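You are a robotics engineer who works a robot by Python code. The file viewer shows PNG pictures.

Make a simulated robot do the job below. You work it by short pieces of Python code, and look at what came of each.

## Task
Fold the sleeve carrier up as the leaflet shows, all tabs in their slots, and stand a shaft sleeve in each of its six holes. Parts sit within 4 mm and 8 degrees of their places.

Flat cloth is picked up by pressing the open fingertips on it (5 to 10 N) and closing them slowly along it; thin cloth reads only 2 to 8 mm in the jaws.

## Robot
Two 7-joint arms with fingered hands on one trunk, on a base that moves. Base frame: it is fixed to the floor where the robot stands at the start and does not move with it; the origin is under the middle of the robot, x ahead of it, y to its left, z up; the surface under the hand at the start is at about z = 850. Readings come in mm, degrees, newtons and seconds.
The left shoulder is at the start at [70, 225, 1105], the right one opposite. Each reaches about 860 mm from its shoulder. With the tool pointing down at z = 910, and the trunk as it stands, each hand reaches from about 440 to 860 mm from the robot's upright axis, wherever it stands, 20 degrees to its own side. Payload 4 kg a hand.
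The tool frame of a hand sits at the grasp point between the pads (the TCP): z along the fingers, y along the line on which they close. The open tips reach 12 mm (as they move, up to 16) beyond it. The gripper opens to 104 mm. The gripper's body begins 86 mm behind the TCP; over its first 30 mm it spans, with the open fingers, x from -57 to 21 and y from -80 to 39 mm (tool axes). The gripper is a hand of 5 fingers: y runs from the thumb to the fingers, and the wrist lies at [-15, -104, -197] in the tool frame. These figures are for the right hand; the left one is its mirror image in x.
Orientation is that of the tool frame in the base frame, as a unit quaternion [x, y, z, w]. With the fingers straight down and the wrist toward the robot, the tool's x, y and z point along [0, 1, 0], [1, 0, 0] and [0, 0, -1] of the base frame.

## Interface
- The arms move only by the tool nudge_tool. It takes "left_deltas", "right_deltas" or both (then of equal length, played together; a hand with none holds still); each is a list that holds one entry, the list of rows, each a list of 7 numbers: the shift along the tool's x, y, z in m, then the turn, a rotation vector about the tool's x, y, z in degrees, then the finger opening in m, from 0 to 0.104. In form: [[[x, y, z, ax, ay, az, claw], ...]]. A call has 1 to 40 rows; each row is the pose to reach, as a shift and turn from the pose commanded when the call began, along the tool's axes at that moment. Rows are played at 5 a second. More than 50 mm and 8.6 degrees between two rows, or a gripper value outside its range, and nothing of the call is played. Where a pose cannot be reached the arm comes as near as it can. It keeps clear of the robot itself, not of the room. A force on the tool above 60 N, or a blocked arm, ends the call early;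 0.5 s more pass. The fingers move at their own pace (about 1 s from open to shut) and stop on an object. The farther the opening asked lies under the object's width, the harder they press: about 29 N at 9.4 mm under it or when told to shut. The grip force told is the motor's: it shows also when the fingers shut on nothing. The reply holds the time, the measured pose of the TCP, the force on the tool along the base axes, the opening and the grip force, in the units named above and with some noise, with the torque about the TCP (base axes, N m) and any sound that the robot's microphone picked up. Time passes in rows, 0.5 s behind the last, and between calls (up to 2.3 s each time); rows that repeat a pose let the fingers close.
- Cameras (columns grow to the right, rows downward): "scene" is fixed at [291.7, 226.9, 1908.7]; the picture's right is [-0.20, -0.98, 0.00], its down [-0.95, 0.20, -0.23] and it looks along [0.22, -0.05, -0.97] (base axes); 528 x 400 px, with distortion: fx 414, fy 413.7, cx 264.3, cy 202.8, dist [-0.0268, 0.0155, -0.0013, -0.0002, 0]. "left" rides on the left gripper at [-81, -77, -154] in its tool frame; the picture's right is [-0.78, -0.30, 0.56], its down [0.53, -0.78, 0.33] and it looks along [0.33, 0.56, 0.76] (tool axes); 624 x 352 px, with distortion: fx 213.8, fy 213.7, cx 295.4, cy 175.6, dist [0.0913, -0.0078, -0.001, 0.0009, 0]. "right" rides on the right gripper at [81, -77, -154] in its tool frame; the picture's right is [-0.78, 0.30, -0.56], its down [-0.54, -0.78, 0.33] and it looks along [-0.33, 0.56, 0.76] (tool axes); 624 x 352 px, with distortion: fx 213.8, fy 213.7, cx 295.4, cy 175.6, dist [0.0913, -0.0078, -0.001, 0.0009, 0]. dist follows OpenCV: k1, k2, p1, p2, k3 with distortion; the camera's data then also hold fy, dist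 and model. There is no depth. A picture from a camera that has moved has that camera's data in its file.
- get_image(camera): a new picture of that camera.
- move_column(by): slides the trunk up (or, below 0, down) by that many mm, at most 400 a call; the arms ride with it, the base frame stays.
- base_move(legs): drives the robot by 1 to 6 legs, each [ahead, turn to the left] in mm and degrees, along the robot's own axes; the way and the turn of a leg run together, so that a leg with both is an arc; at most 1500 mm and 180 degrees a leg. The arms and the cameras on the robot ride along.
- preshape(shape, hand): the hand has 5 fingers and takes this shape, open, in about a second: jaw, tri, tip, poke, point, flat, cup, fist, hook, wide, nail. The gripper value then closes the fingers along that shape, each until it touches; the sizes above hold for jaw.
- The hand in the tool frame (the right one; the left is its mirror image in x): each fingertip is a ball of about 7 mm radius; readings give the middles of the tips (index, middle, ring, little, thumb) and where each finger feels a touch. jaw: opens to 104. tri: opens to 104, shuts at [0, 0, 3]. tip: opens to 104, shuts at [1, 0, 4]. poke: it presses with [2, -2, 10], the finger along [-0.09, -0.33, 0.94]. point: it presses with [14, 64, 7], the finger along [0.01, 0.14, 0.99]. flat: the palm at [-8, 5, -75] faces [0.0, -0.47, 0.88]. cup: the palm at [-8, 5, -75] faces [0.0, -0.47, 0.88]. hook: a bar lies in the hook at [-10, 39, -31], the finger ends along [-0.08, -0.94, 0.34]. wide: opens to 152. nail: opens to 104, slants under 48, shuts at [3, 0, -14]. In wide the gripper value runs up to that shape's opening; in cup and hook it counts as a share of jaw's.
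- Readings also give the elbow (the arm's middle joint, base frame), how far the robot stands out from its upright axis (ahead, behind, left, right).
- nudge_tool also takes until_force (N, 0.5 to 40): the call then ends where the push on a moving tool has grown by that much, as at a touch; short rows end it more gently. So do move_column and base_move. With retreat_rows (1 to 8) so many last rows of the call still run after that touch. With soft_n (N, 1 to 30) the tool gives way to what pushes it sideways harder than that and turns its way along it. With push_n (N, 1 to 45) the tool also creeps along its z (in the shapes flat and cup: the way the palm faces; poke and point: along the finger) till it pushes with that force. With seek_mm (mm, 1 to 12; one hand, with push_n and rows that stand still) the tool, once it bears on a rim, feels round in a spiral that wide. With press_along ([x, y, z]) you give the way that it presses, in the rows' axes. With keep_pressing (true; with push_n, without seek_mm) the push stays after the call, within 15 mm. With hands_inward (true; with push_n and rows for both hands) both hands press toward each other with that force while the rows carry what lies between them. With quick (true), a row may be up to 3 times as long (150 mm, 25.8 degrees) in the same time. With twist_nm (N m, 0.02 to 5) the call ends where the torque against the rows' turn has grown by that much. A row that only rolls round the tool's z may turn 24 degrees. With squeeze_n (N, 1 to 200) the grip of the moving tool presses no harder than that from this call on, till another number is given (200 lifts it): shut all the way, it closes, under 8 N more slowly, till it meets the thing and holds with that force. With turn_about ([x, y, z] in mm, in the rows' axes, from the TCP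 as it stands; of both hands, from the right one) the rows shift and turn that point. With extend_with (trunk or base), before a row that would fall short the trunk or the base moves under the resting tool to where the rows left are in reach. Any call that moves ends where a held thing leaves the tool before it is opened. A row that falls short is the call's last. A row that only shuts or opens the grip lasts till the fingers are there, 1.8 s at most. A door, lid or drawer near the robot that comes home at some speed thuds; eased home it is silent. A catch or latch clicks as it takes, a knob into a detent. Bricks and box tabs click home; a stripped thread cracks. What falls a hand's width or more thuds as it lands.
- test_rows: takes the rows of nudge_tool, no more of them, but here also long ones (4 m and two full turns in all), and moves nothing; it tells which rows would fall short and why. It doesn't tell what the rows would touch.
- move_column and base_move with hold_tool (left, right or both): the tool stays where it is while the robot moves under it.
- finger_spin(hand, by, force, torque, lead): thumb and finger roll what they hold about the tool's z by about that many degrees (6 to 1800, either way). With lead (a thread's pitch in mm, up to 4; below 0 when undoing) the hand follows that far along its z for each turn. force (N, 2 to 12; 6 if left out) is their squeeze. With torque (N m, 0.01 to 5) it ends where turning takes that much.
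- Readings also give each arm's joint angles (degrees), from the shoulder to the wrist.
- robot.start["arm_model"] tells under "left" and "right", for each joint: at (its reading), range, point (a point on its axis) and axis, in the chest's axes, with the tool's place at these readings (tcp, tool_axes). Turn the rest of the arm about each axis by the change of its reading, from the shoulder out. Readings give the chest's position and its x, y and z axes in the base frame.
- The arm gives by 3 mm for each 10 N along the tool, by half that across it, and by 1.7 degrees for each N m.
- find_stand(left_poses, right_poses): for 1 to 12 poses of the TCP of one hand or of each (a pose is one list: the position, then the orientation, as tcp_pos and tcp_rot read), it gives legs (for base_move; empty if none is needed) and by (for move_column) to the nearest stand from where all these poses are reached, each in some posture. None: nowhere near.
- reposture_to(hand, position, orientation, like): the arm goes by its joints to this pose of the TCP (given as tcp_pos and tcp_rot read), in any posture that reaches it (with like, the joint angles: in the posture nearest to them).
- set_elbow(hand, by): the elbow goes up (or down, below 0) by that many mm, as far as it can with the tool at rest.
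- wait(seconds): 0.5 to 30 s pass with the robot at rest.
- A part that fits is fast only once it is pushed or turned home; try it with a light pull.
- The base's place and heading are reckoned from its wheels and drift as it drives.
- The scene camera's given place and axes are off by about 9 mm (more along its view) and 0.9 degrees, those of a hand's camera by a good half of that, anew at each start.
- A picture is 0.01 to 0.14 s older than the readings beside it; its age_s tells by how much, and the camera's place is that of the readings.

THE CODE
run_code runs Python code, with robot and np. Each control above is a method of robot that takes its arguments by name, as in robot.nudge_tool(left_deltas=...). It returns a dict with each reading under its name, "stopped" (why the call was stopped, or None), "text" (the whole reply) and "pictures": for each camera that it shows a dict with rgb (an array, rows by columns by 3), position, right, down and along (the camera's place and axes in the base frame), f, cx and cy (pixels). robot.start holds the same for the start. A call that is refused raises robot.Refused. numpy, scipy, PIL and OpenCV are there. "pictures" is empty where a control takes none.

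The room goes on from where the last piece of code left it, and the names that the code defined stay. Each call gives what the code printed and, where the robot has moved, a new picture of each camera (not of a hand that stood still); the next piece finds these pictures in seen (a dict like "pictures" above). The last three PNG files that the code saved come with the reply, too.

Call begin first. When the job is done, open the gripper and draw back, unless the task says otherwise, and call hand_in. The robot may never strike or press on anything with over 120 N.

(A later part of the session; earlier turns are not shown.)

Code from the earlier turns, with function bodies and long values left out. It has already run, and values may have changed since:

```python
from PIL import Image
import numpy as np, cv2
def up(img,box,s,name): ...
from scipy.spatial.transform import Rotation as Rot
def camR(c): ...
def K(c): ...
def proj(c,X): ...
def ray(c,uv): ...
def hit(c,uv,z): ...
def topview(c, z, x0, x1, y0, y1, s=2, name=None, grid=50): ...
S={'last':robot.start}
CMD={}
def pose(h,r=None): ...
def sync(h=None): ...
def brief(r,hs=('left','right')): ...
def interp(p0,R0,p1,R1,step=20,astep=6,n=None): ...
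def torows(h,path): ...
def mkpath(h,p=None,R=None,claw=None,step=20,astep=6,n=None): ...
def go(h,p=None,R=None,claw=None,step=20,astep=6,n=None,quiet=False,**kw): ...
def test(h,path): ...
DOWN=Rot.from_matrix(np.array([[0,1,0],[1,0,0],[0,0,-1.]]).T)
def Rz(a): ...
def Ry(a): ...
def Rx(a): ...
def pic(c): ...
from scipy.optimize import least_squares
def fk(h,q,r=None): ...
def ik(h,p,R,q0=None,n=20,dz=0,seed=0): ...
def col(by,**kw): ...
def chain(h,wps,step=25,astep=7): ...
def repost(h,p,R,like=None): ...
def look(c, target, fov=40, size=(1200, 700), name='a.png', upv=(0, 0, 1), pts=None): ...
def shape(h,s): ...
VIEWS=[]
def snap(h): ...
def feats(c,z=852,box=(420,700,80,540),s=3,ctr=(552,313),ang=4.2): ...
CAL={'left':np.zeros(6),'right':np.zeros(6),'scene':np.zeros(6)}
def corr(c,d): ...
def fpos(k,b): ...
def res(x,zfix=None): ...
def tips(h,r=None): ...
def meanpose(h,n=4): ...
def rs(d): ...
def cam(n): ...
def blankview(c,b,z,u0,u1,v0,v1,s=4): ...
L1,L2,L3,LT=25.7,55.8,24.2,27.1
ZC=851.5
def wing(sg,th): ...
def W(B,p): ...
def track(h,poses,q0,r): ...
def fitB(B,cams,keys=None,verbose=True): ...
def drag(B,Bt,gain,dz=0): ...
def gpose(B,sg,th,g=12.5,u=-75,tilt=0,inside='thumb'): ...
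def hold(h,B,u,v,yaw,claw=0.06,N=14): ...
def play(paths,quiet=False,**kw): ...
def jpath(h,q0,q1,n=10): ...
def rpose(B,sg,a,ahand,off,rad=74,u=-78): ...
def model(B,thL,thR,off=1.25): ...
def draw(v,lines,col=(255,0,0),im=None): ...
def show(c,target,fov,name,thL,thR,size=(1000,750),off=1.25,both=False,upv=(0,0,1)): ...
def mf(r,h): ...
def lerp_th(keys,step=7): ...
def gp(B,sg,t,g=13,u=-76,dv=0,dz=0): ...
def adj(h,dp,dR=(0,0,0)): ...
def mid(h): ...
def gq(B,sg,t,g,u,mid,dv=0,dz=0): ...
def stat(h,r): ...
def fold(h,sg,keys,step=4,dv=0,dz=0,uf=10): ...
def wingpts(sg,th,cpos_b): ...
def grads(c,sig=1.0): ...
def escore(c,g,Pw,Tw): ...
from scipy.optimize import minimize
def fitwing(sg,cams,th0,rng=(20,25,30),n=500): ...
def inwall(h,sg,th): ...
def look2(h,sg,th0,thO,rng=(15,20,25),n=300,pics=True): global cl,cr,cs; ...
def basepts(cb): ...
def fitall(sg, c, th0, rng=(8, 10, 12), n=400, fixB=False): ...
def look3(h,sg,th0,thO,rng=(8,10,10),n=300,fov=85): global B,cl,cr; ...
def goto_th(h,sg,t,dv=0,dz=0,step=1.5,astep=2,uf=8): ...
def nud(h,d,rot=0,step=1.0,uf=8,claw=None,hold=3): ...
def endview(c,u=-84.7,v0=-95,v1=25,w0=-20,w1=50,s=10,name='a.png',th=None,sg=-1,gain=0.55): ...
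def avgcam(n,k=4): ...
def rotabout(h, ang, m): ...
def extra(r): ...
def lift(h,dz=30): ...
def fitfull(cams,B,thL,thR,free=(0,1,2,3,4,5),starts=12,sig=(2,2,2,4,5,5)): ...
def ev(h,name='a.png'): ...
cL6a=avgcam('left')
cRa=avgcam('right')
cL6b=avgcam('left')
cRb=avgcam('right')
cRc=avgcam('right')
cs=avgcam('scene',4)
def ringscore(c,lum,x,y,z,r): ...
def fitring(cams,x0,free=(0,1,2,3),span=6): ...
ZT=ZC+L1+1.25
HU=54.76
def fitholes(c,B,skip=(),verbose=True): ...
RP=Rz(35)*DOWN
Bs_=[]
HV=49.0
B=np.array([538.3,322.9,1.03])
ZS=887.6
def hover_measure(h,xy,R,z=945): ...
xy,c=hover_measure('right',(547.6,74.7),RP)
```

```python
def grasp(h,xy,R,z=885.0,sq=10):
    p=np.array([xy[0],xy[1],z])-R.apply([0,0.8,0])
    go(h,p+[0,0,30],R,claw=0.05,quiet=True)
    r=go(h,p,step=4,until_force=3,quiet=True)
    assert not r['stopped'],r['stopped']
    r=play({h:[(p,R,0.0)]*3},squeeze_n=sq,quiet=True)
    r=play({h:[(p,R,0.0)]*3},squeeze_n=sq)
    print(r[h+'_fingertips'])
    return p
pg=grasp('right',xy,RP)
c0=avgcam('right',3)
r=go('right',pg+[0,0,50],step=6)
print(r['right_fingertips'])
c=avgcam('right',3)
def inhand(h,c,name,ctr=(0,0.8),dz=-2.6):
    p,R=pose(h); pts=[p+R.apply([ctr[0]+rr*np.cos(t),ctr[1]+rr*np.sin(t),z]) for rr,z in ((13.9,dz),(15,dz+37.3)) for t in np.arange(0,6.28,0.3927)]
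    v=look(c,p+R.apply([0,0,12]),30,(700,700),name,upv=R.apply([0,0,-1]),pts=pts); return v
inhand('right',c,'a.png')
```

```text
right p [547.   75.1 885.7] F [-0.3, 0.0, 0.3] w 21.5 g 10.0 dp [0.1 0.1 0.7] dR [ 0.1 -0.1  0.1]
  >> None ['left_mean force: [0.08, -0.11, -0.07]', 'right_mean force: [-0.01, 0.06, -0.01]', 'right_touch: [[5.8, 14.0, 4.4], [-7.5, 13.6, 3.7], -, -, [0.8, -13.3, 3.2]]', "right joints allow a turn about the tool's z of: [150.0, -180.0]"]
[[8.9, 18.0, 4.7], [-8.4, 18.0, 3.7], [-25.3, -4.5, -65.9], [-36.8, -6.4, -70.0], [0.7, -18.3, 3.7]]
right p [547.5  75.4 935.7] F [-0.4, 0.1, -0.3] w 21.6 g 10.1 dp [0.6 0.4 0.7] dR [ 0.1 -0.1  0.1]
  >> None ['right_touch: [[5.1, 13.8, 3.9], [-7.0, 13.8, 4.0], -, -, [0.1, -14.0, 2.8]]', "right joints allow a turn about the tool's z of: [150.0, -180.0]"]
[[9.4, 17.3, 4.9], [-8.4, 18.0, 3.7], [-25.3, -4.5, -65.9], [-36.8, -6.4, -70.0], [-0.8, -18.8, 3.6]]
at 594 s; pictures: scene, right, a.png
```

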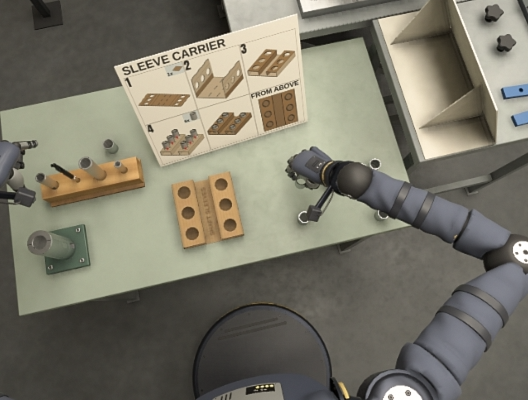

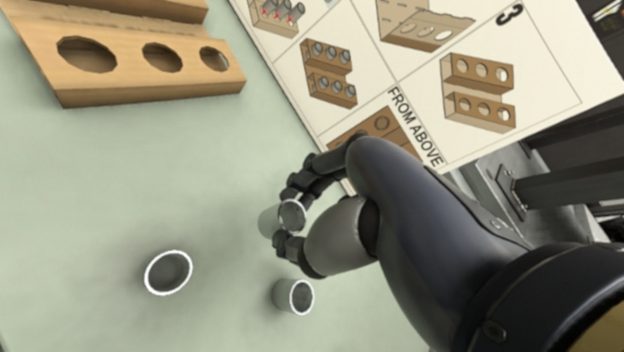

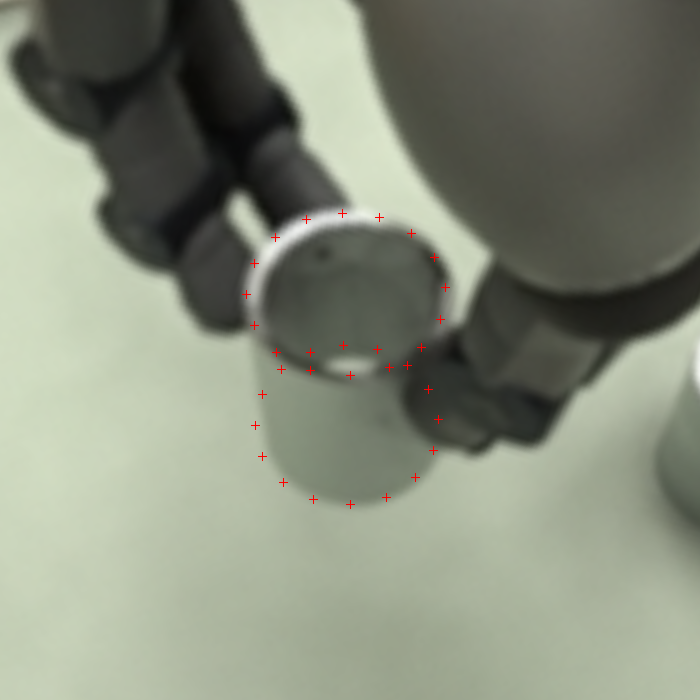

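```python
def over(h,key,R,zb,off=(0,0.6)):
    ph=W(B,[key[0]*HU,key[1]*HV,0]); p=np.array([ph[0],ph[1],zb])-R.apply([off[0],off[1],0]); return p
def checkhole(h,key,name='a.png',ctr=(0,0.6),dz=-2.6):
    global B
    r=robot.wait(seconds=0.5); S['last']=r
    c=avgcam(h,3); b,o=fitholes(c,B,skip=[key]+FILLED)
    p,R=pose(h); ph=W(B if b is None else b,[key[0]*HU,key[1]*HV,0]); ph[2]=ZT
    sc=p+R.apply([ctr[0],ctr[1],dz+37.3]); print('bottom - hole',(sc-ph).round(1),'dp',(p-CMD[h][0]).round(1))
    pts=[p+R.apply([ctr[0]+rr*np.cos(t),ctr[1]+rr*np.sin(t),z]) for rr,z in ((13.9,dz),(15,dz+37.3)) for t in np.arange(0,6.28,0.3927)]
    v=look(c,p+R.apply([0,0,20]),32,(700,700),None,upv=R.apply([0,0,-1]))
    im=draw(v,[np.array([ph+[16.7*np.cos(t),16.7*np.sin(t),0] for t in np.linspace(0,6.283,40)])],(0,0,255))
    for q in proj(v,np.array(pts)): cv2.drawMarker(im,(int(round(q[0])),int(round(q[1]))),(255,0,0),cv2.MARKER_CROSS,7,1)
    Image.fromarray(np.hstack([v['rgb'],im])).save(name)
    return (sc-ph),b
FILLED=[]
key=(1,-1); p=over('right',key,RP,917.5)
r=play({'right':chain('right',[([p[0],p[1],940],None),(p,None)],step=12)})
e,b=checkhole('right',key)
```

```text
right p [592.9 272.8 917.5] F [-0.6, -0.3, -0.4] w 22.2 g 10.1 dp [-0.5 -1.7  0. ] dR [ 0.1 -0.1  0.1]
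  >> None ['right_touch: [[6.7, 12.5, 3.7], [-7.0, 12.8, 4.3], -, -, [0.7, -14.8, 3.3]]', "right joints allow a turn about the tool's z of: [150.0, -110.0]"]
right B [538.48 322.97   0.93] n 3 r 16.7 res [ 0.2  0.   0.1  0.2 -0.4 -0.2]
bottom - hole [-0.5 -1.8  4.5] dp [-0.4 -1.8  0.1]
at 603 s; pictures: scene, right, a.png
```

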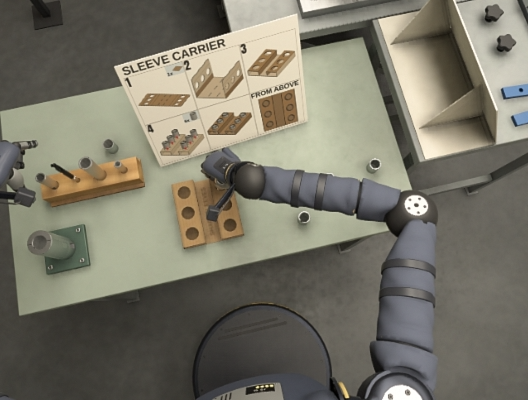

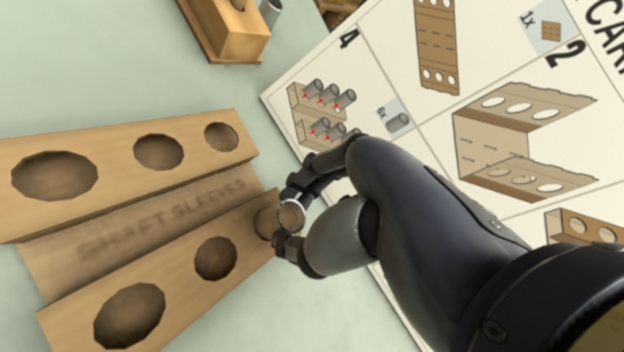

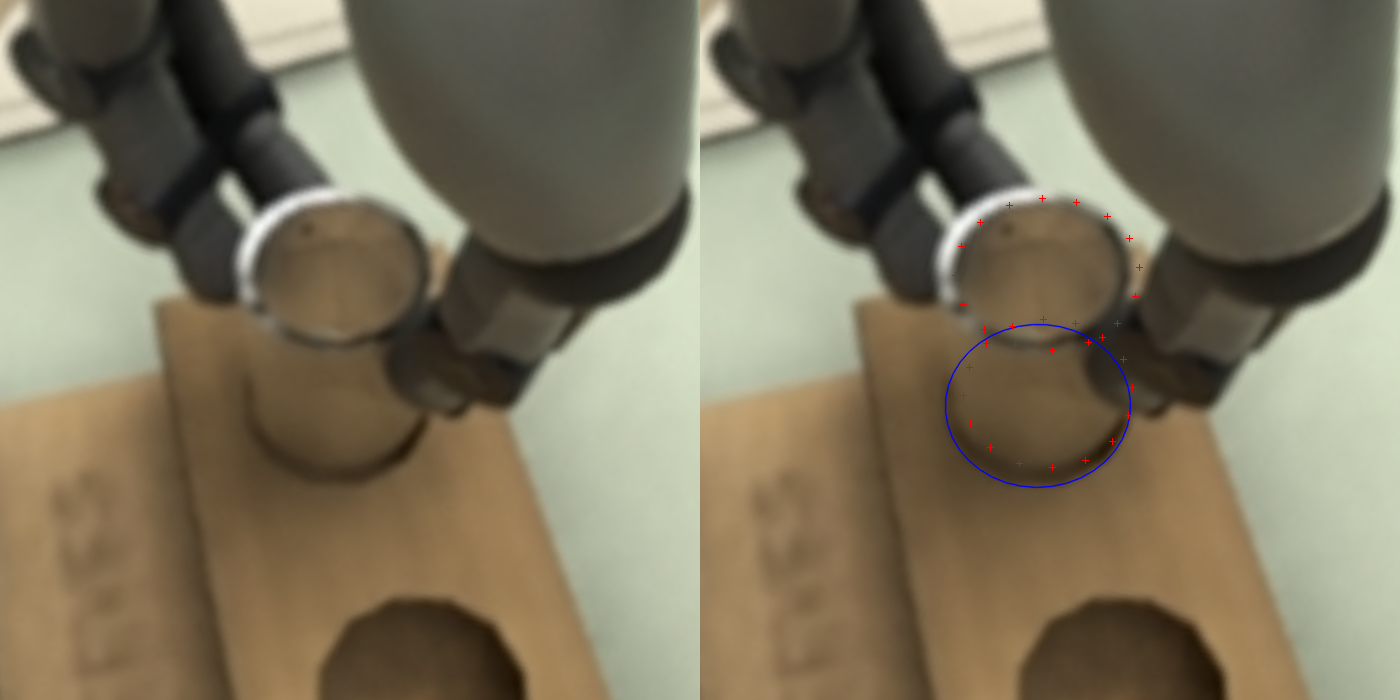

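```python
MOUNT={}
for h in ('left','right'):
    ps=[];Rs=[]
    for c in VIEWS:
        if c['hand']!=h: continue
        c2=corr(c,CAL[h]); p,R=c['tcp']; ps.append(R.inv().apply(c2['position']-p)); Rs.append(R.inv()*Rot.from_matrix(camR(c2).T))
    MOUNT[h]=(np.mean(ps,0),Rot.concatenate(Rs).mean()); print(h,MOUNT[h][0].round(1),np.std(ps,0).round(2))
def toolfromcam(h,c):
    R=Rot.from_matrix(camR(c).T)*MOUNT[h][1].inv(); return c['position']-R.apply(MOUNT[h][0]),R
def fitheld(h,c,dz):
    p,R=toolfromcam(h,c); g=grads(c,0.7); t=np.linspace(0,2*np.pi,60,endpoint=False); Rm=R.as_matrix()
    def f(z):
        s=0
        for rr in (12.6,15.1):
            Pw=np.c_[z[0]+rr*np.cos(t),z[1]+rr*np.sin(t),dz+0*t]@Rm.T+p; s+=escore(c,g,Pw,np.c_[-np.sin(t),np.cos(t),0*t]@Rm.T)
        return -s
    G_=[(a,b) for a in np.arange(-3,3.1,.5) for b in np.arange(-3,3.6,.5)]; z=np.array(G_[int(np.argmin([f(q) for q in G_]))])
    z=minimize(f,z,method='Nelder-Mead',options=dict(xatol=.05,initial_simplex=z+np.vstack([np.zeros(2),np.eye(2)*.3]))).x; return z
def checkhole(h,key,dz,name='a.png'):
    r=robot.wait(seconds=0.5); S['last']=r
    c=avgcam(h,3); b,o=fitholes(c,B,skip=[key]+FILLED)
    p,R=toolfromcam(h,c); ctr=fitheld(h,c,dz); ph=W(B if b is None else b,[key[0]*HU,key[1]*HV,0]); ph[2]=ZT
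    sc=p+R.apply([ctr[0],ctr[1],dz+37.3]); print('held',ctr.round(1),'bottom - hole',(sc-ph).round(1),'cam dp',(p-CMD[h][0]).round(1),'dp',(pose(h)[0]-CMD[h][0]).round(1))
    pts=[p+R.apply([ctr[0]+rr*np.cos(t),ctr[1]+rr*np.sin(t),z]) for rr,z in ((13.9,dz),(15,dz+37.3)) for t in np.arange(0,6.28,0.3927)]
    v=look(c,p+R.apply([0,0,20]),32,(700,700),None,upv=R.apply([0,0,-1]))
    im=draw(v,[np.array([ph+[16.7*np.cos(t),16.7*np.sin(t),0] for t in np.linspace(0,6.283,40)])],(0,0,255))
    for q in proj(v,np.array(pts)): cv2.drawMarker(im,(int(round(q[0])),int(round(q[1]))),(255,0,0),cv2.MARKER_CROSS,7,1)
    Image.fromarray(np.hstack([v['rgb'],im])).save(name)
    return (sc-ph),b
e,b=checkhole('right',key,-2.4)
if np.linalg.norm(e[:2])<1.2:
    p=CMD['right'][0].copy(); p[2]=891.5
    r=go('right',p,step=1.5,until_force=1.5)
```

```text
left [ -82.3  -80.2 -160.5] [0.29 1.32 0.23]
right [  77.3  -70.3 -152.6] [0.65 1.52 0.47]
right B [538.47 323.08   0.93] n 3 r 16.71 res [ 0.2 -0.   0.1  0.3 -0.4 -0.2]
held [0.2 0.7] bottom - hole [-0.8 -0.5  6.2] cam dp [-0.6 -0.8  2. ] dp [-0.5 -1.8  0.1]
right p [593.5 273.9 893.8] F [0.1, 0.5, 0.3] w 21.9 g 10.3 dp [ 0.1 -0.6  2.3] dR [ 0.1 -0.1  0.1]
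  >> None ['right_touch: [[5.4, 13.8, 3.8], [-6.0, 11.9, 4.5], -, -, [0.6, -14.3, 2.7]]', "right joints allow a turn about the tool's z of: [150.0, -110.0]"]
at 613 s; pictures: scene, right, a.png
```

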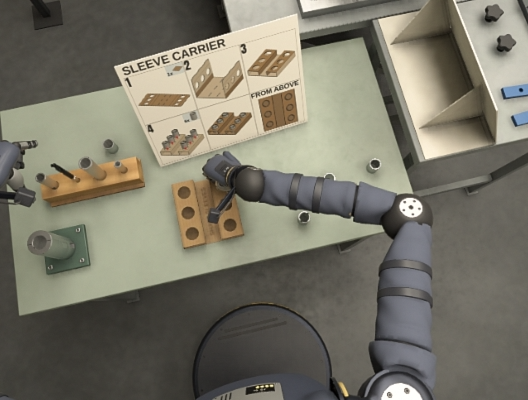

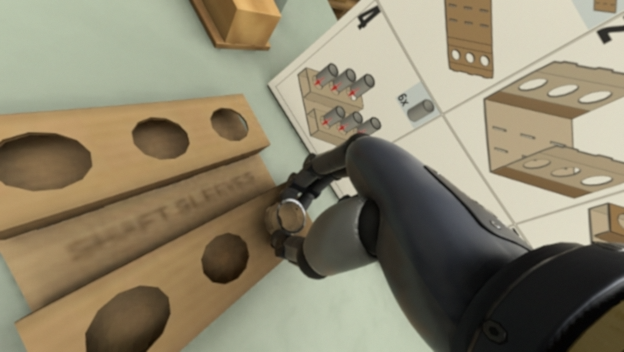

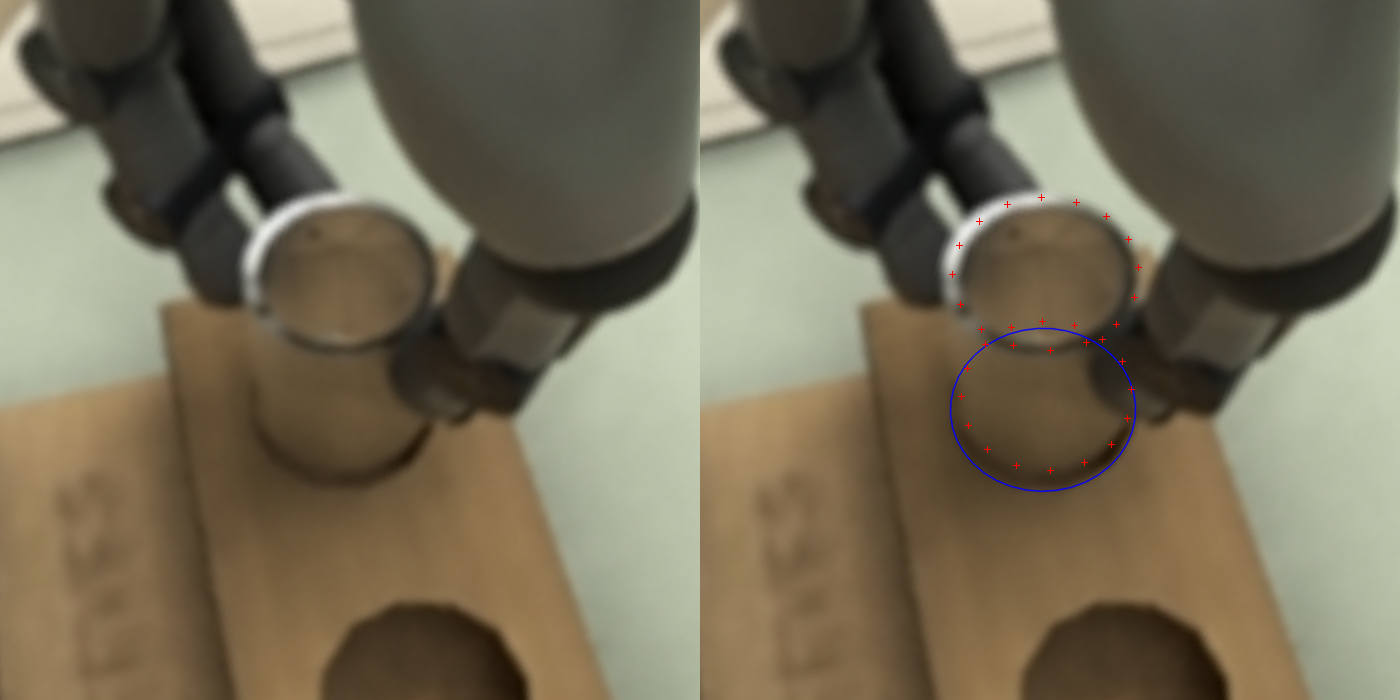

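```python
def setdown(h,zmin=886):
    p=CMD[h][0].copy(); p0=p.copy(); p[2]=zmin
    r=go(h,p,step=0.8,until_force=1.5,quiet=True); print('touch z',pose(h)[0][2],mf(r,h),r.get(h+'_touch'),extra(r))
    pz=pose(h)[0][2]; assert pz<895
    p,R=CMD[h]
    if r['stopped']: p=p+[0,0,0.7]
    r=play({h:[(p,R,0.044)]*7},quiet=True); print(extra(r),r[h+'_gripper_width'],r.get(h+'_touch'))
    r=go(h,p+[0,0,55],step=5,quiet=True); print(extra(r))
    if r['stopped']: r=go(h,p+[0,0,55],step=5,quiet=True)
setdown('right'); FILLED.append(key)
c=avgcam('right',3); fitholes(c,B,skip=FILLED)
v=look(c,W(B,[20,-20,27]),60,(1000,750),'a.png')
```

```text
touch z 891.1 [-0.2 -0.5 -0.2] [[7.1, 12.9, 4.5], [-5.4, 12.6, 4.0], None, None, [1.3, -14.5, 3.9]] ["stopped in row 5 (right hand): the force on the tool changed by as much as was asked; the commanded pose now lies on the row's line, as far along as the tool got"]
[] 43.0 None
[]
right B [538.97 322.51   0.94] n 3 r 16.74 res [ 0.2 -0.   0.1  0.3 -0.5 -0.2]
at 624 s; pictures: scene, right, a.png
```

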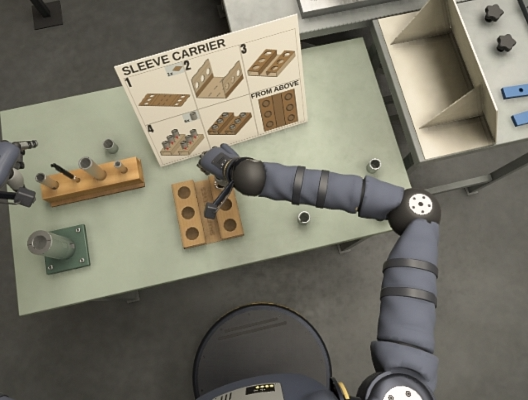

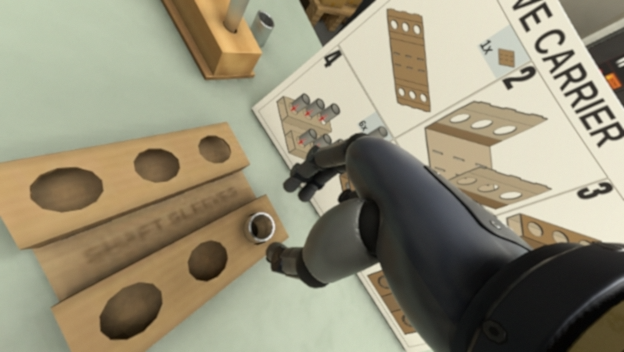

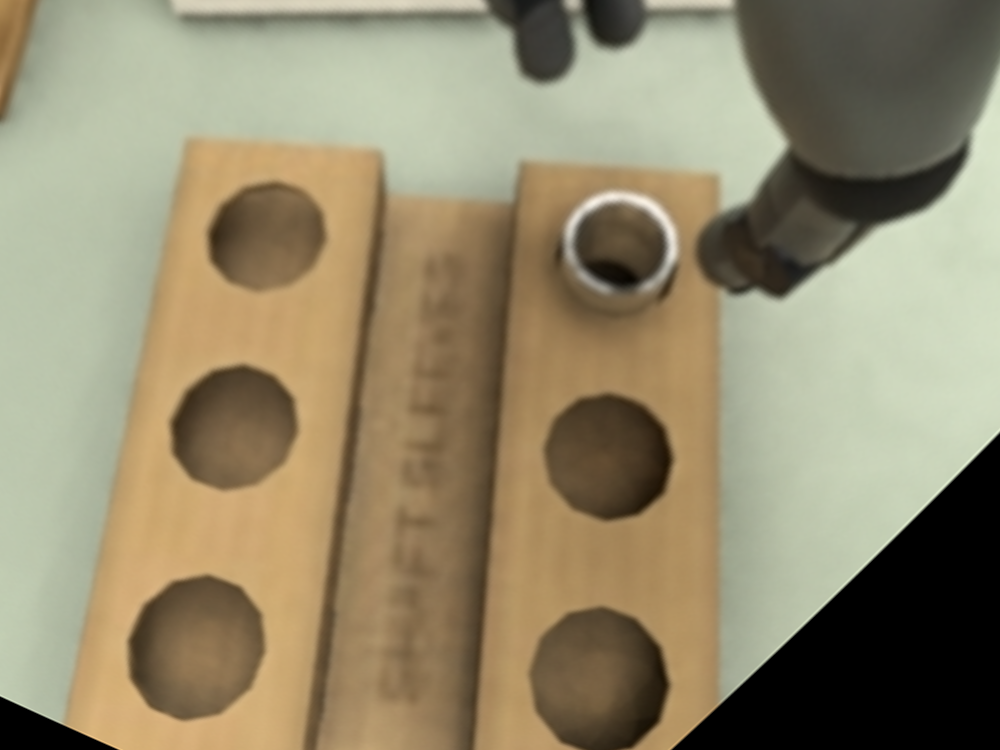

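```python
def trim(h,gain=0.6):
    r=robot.wait(seconds=0.5); S['last']=r; c=cam(h); p1,R1=toolfromcam(h,c); p2,R2=pose(h)
    dp=(p1+p2)/2-CMD[h][0]; dR=(np.degrees((R1*CMD[h][1].inv()).as_rotvec())+np.degrees((R2*CMD[h][1].inv()).as_rotvec()))/2
    adj(h,dp*gain,dR*gain); return dp
def fetch(h,xy0,key,R,zg=886.0):
    p=CMD[h][0].copy(); p[2]=max(p[2],945); go(h,p,quiet=True); trim(h)
    xy,c=hover_measure(h,xy0,R); trim(h,0.4)
    pg=grasp(h,xy,R,z=zg); dz=(pg[2]-ZS)
    r=go(h,pg+[0,0,58],step=7,quiet=True); assert not r['stopped']
    p=over(h,key,R,zg+32.5)
    r=play({h:chain(h,[([p[0],p[1],944],None),(p,None)],step=14)},quiet=True); assert not r['stopped']
    e,b=checkhole(h,key,dz); return e,dz
def insert(h,key,e,dz):
    if np.linalg.norm(e[:2])>0.8:
        go(h,CMD[h][0]-np.r_[e[:2],0]*0.8,quiet=True); e,b=checkhole(h,key,dz)
    assert np.linalg.norm(e[:2])<1.5
    p=CMD[h][0].copy(); p[2]=894
    r=go(h,p,step=1.5,until_force=1.5,quiet=True); print(pose(h)[0],r['stopped'])
    if r['stopped'] and pose(h)[0][2]>897: go(h,CMD[h][0]+[0,0,5],quiet=True); raise RuntimeError('on rim')
    setdown(h); FILLED.append(key)
key=(0,-1); e,dz=fetch('right',(548.3,-4.2),key,RP)
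```

```text
sleeve [549.8  -2.5 887.6  13.9] 149 dp [ 0.5 -1.5 -0.7]
right p [548.2  -3.2 886.5] F [0.1, -0.6, -0.3] w 20.7 g 10.4 dp [-0.9 -0.2  0.5] dR [ 0.1 -0.1  0.1]
  >> None ['left_mean force: [0.27, -0.05, -0.04]', 'right_mean force: [-0.24, 0.25, 0.3]', 'right_touch: [[6.1, 13.5, 4.2], [-6.8, 10.4, 3.9], -, -, [1.0, -17.0, 2.8]]', "right joints allow a turn about the tool's z of: [170.0, -160.0]"]
[[7.9, 16.8, 3.3], [-8.7, 17.4, 4.3], [-24.8, -3.5, -66.6], [-36.5, -5.2, -70.9], [0.2, -21.7, 3.6]]
right B [538.36 322.35   0.92] n 4 r 16.64 res [ 0.2  0.2  0.1 -0.1  0.   0.  -0.6 -0.1]
held [ 0.3 -0.1] bottom - hole [-1.   0.9  3.5] cam dp [-0.3  0.5 -0.8] dp [-0.8  1.2 -1.1]
at 653 s; pictures: scene, right, a.png
```

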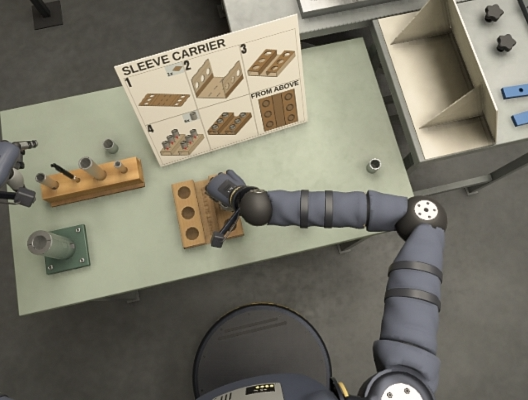

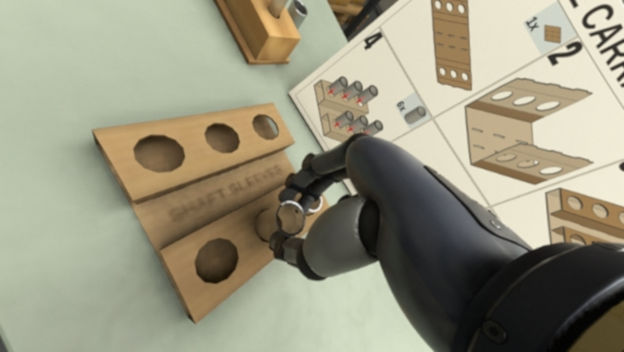

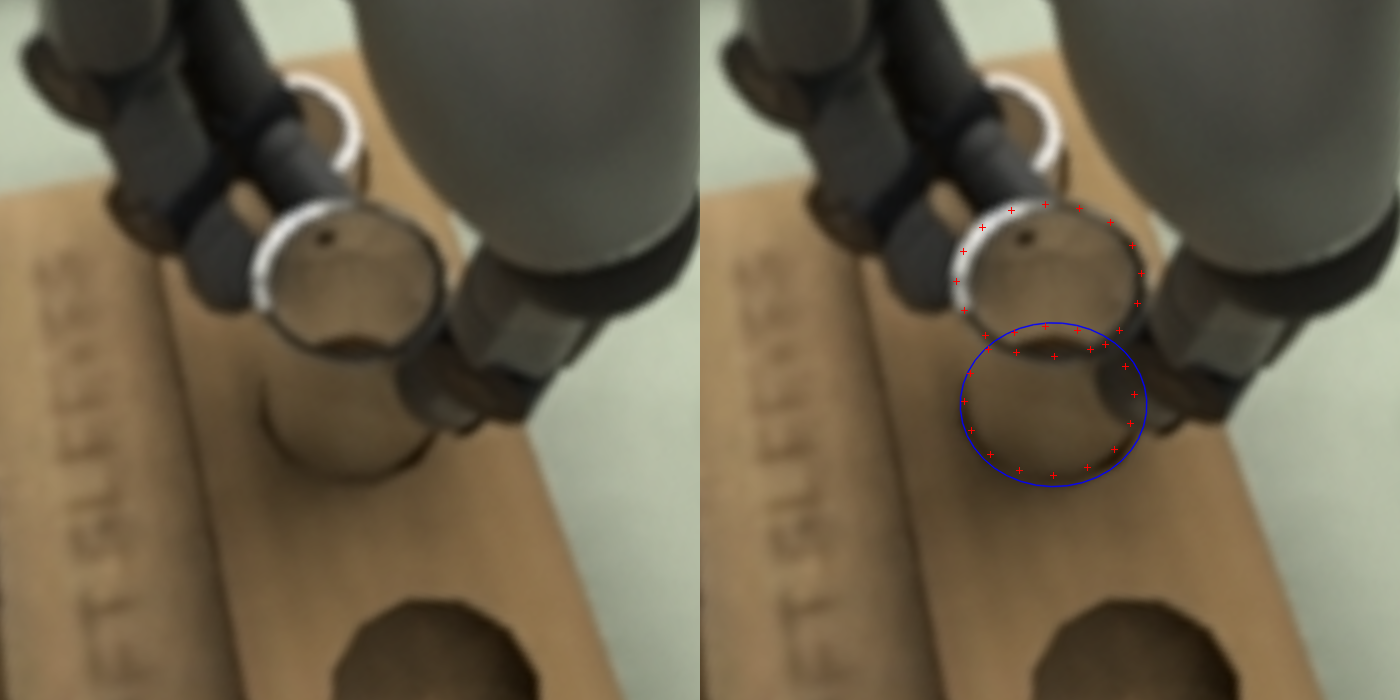

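```python
insert('right',key,e,dz)
key=(-1,-1); e,dz=fetch('right',(464,83),key,RP)
```

```text
right B [538.62 322.9    0.91] n 4 r 16.74 res [ 0.4  0.1  0.4  0.3 -0.2 -0.1 -1.1 -0.3]
held [-0.3 -0.1] bottom - hole [-0.2 -1.   4.2] cam dp [-0.5  0.4 -0.1] dp [-0.9 -0.4 -2. ]
[538.6 272.8 892.6] None
touch z 890.3 [-0.6 -0.2 -0.4] [[6.2, 12.6, 4.2], [-7.1, 10.8, 4.7], None, None, [2.6, -17.3, 3.9]] ["stopped in row 5 (right hand): the force on the tool changed by as much as was asked; the commanded pose now lies on the row's line, as far along as the tool got"]
[] 44.2 None
[]
sleeve [462.7  83.7 887.6  13.9] 157 dp [-0.8  0.4  0.5]
right p [461.5  81.9 887.5] F [0.6, -0.7, 0.3] w 21.5 g 9.9 dp [-0.6 -1.4  1.5] dR [ 0.1 -0.1  0.1]
  >> None ['left_mean force: [-0.11, -0.37, 0.04]', 'right_mean force: [0.02, -0.05, 0.09]', 'right_touch: [[6.9, 10.9, 3.0], [-4.9, 11.4, 3.3], -, -, [-1.3, -15.9, 3.6]]', "right joints allow a turn about the tool's z of: [130.0, -200.0]"]
[[8.5, 16.0, 3.5], [-8.9, 15.8, 4.1], [-25.1, -4.6, -64.4], [-36.6, -5.9, -71.4], [-0.3, -22.3, 3.8]]
right B [538.15 321.85   1.18] n 3 r 16.62 res [ 0.3  0.   0.1 -0.  -0.7 -0. ]
held [ 0.  -1.4] bottom - hole [-2.2 -0.9  5.1] cam dp [-0.6 -0.9  0.7] dp [ 0.3 -1.3 -0.4]
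at 696 s; pictures: scene, right, a.png
```

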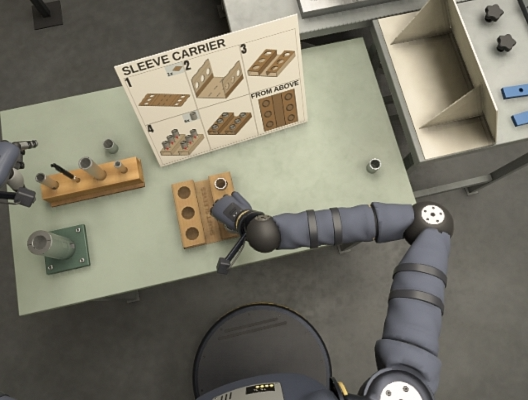

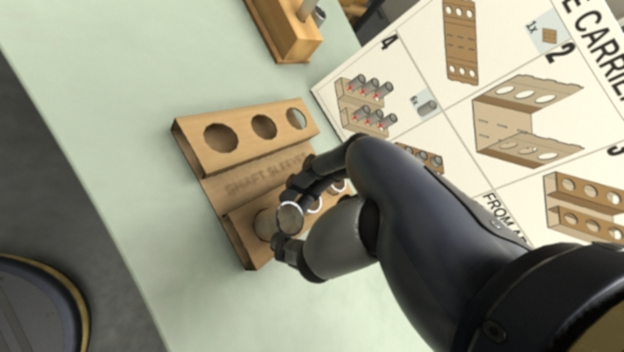

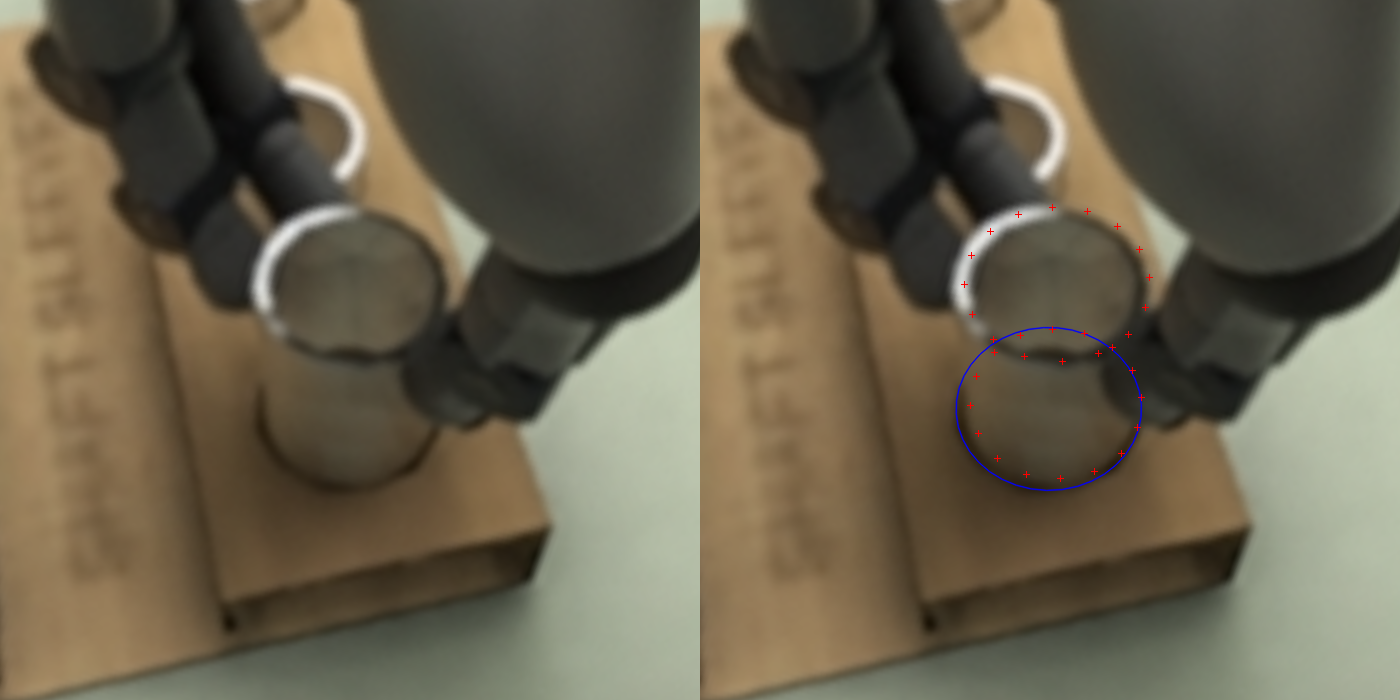

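```python
insert('right',key,e,dz)
key=(0,1); e,dz=fetch('right',(561,-129),key,RP)
```

```text
right B [537.96 321.75   1.17] n 3 r 16.7 res [ 0.5  0.   0.1  0.  -0.8 -0. ]
held [ 0.5 -1.4] bottom - hole [-1.7 -0.1  5.7] cam dp [-1.7 -1.4  1.3] dp [ 0.5 -0.9  0.6]
Traceback (most recent call last):
  File "code97", line 2, in <module>
    insert('right',key,e,dz)
    ~~~~~~^^^^^^^^^^^^^^^^^^
  File "code95", line 17, in insert
    assert np.linalg.norm(e[:2])<1.5
           ^^^^^^^^^^^^^^^^^^^^^^^^^
AssertionError
at 701 s; pictures: scene, a.png
```

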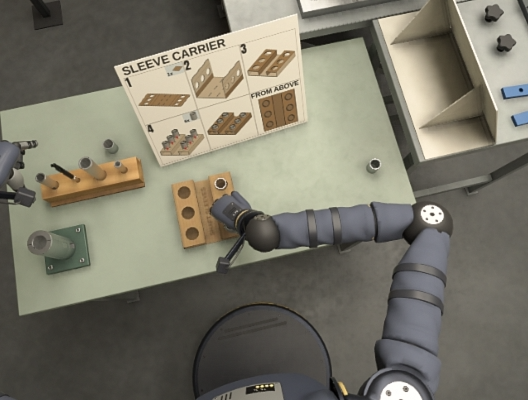

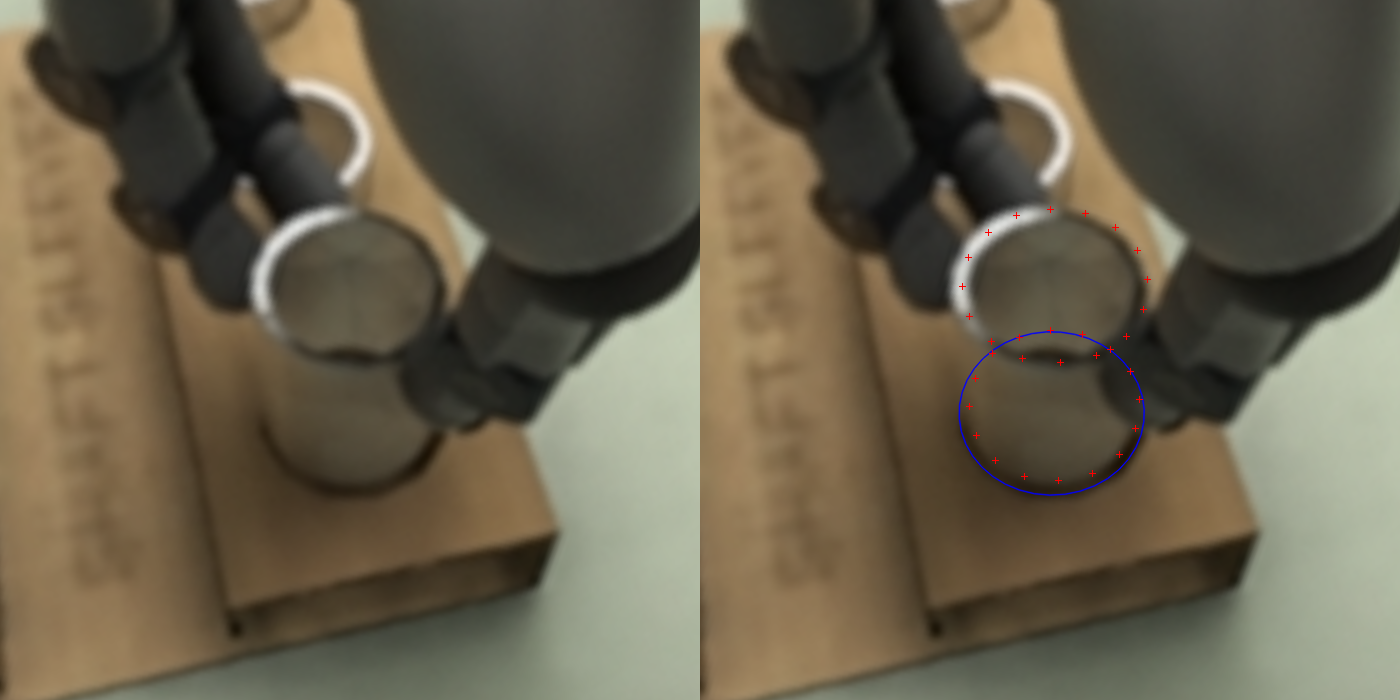

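```python
go('right',CMD['right'][0]+[1.0,0,0],quiet=True)
insert('right',key,np.zeros(3),dz)
key=(0,1); e,dz=fetch('right',(561,-129),key,RP)
```

```text
[486.3 274.8 894.5] None
touch z 892.3 [-0.5 -0.9  0.2] [[7.3, 11.1, 4.3], [-6.0, 11.6, 4.6], None, None, [-0.2, -16.5, 2.6]] ["stopped in row 6 (right hand): the force on the tool changed by as much as was asked; the commanded pose now lies on the row's line, as far along as the tool got"]
[] 43.7 None
[]
sleeve [ 562.7 -131.3  887.6   13.9] 159 dp [-2.8  0.3  1.7]
right p [ 562.4 -132.1  886.3] F [-0.3, 0.3, 0.3] w 21.0 g 9.8 dp [ 0.4 -0.3  0.3] dR [-0.3  0.2 -0.2]
  >> None ['left_mean force: [0.29, 0.12, 0.05]', 'right_mean force: [0.31, 0.13, -0.04]', 'right_touch: [[7.3, 11.8, 4.4], [-5.7, 11.4, 3.6], -, -, [-0.2, -16.3, 2.9]]', "right joints allow a turn about the tool's z of: [10.0, -130.0]"]
[[9.1, 16.1, 3.8], [-9.3, 15.3, 4.5], [-24.6, -4.3, -65.9], [-37.0, -4.8, -70.9], [-0.2, -21.6, 2.6]]
right few {(-1, 1): array([482.0031202 , 370.9232282 ,  16.68219868])}
held [ 1.2 -0.8] bottom - hole [-3.2 -0.4  3.2] cam dp [-1.3 -0.4 -1.1] dp [-0.5 -1.   0.1]
at 747 s; pictures: scene, right, a.png
```

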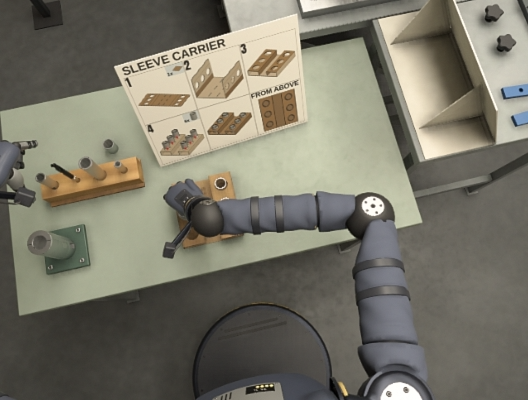

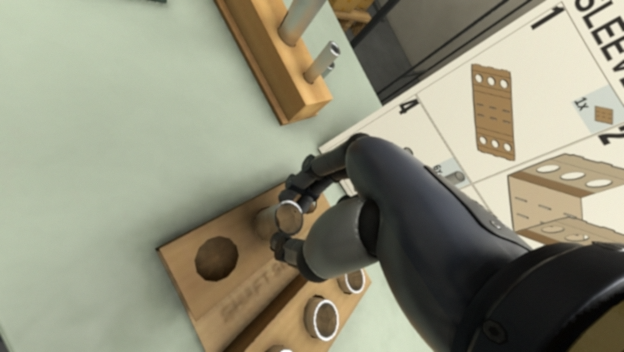

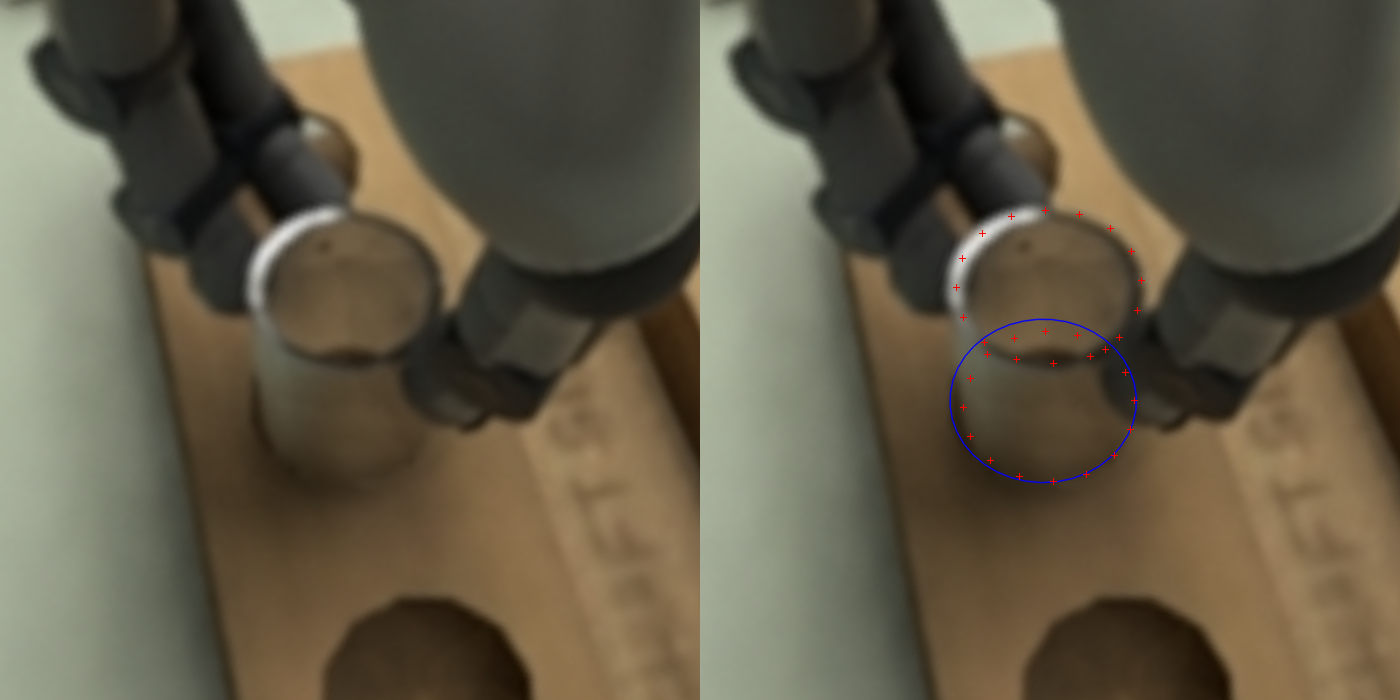

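```python
go('right',CMD['right'][0]+[2.6,0.5,0],quiet=True)
e,b=checkhole('right',key,dz)
```

```text
right few {(-1, 1): array([483.70656651, 370.57767891,  16.76246541])}
held [ 1.2 -0.8] bottom - hole [1.6 0.1 4.7] cam dp [ 0.9 -0.5  0.4] dp [-0.6 -0.2 -1.7]
at 752 s; pictures: scene, right, a.png
```

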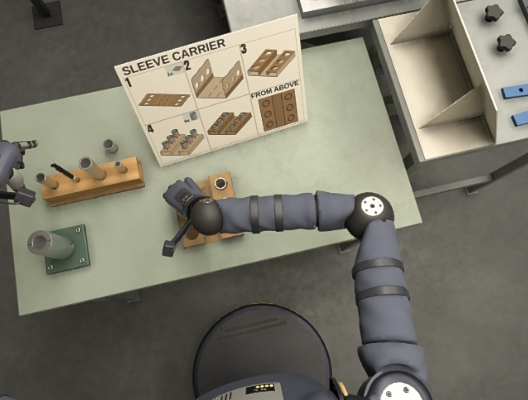

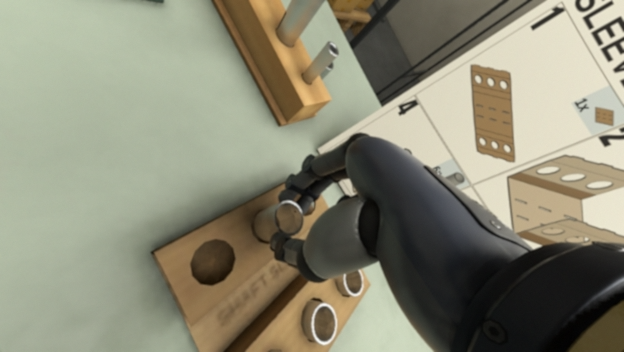

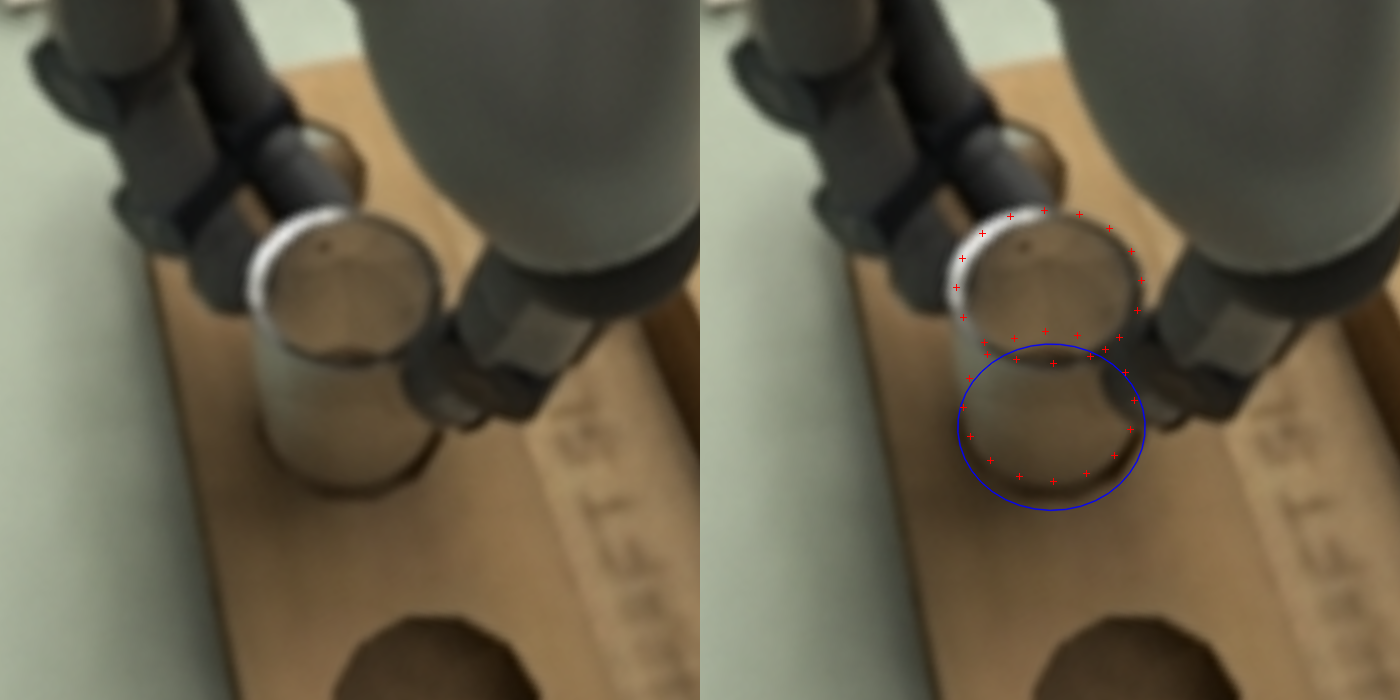

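```python
insert('right',key,np.zeros(3),dz)
c=avgcam('right',3); print(fitholes(c,B,skip=FILLED))
key=(-1,1); e,dz=fetch('right',(430.5,-116.4),key,RP)
```

```text
[538.9 371.6 893.6] None
touch z 891.8 [-0.2 -0.1  0.4] [[6.8, 12.4, 5.1], [-6.0, 11.4, 4.9], None, None, [0.1, -17.3, 2.4]] ["stopped in row 4 (right hand): the force on the tool changed by as much as was asked; the commanded pose now lies on the row's line, as far along as the tool got"]
[] 43.4 None
[]
right few {(-1, 1): array([483.42362934, 370.07909657,  16.69311779])}
(None, {(-1, 1): array([483.42362934, 370.07909657,  16.69311779])})
sleeve [ 428.9 -116.2  887.6   13.9] 160 dp [ 0.1  1.5 -2.9]
right p [ 430.2 -116.4  885.2] F [0.0, 0.6, -0.5] w 21.2 g 9.9 dp [ 2.   0.2 -0.8] dR [ 0.1 -0.1  0.1]
  >> None ['left_mean force: [0.11, -0.14, 0.23]', 'right_mean force: [0.01, -0.15, 0.37]', 'right_touch: [[6.5, 11.5, 3.9], [-7.8, 11.1, 4.0], -, -, [0.5, -17.7, 3.3]]', "right joints allow a turn about the tool's z of: [0.0, -170.0]"]
[[10.2, 15.7, 3.9], [-9.0, 14.9, 4.4], [-25.0, -4.8, -64.5], [-36.8, -6.6, -69.1], [1.0, -21.5, 3.2]]
right few {}
held [ 0.4 -0.6] bottom - hole [-1.1 -0.3  5.1] cam dp [ 0.  -0.   0.7] dp [ 0.5  0.  -0.4]
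at 800 s; pictures: scene, right, a.png
```

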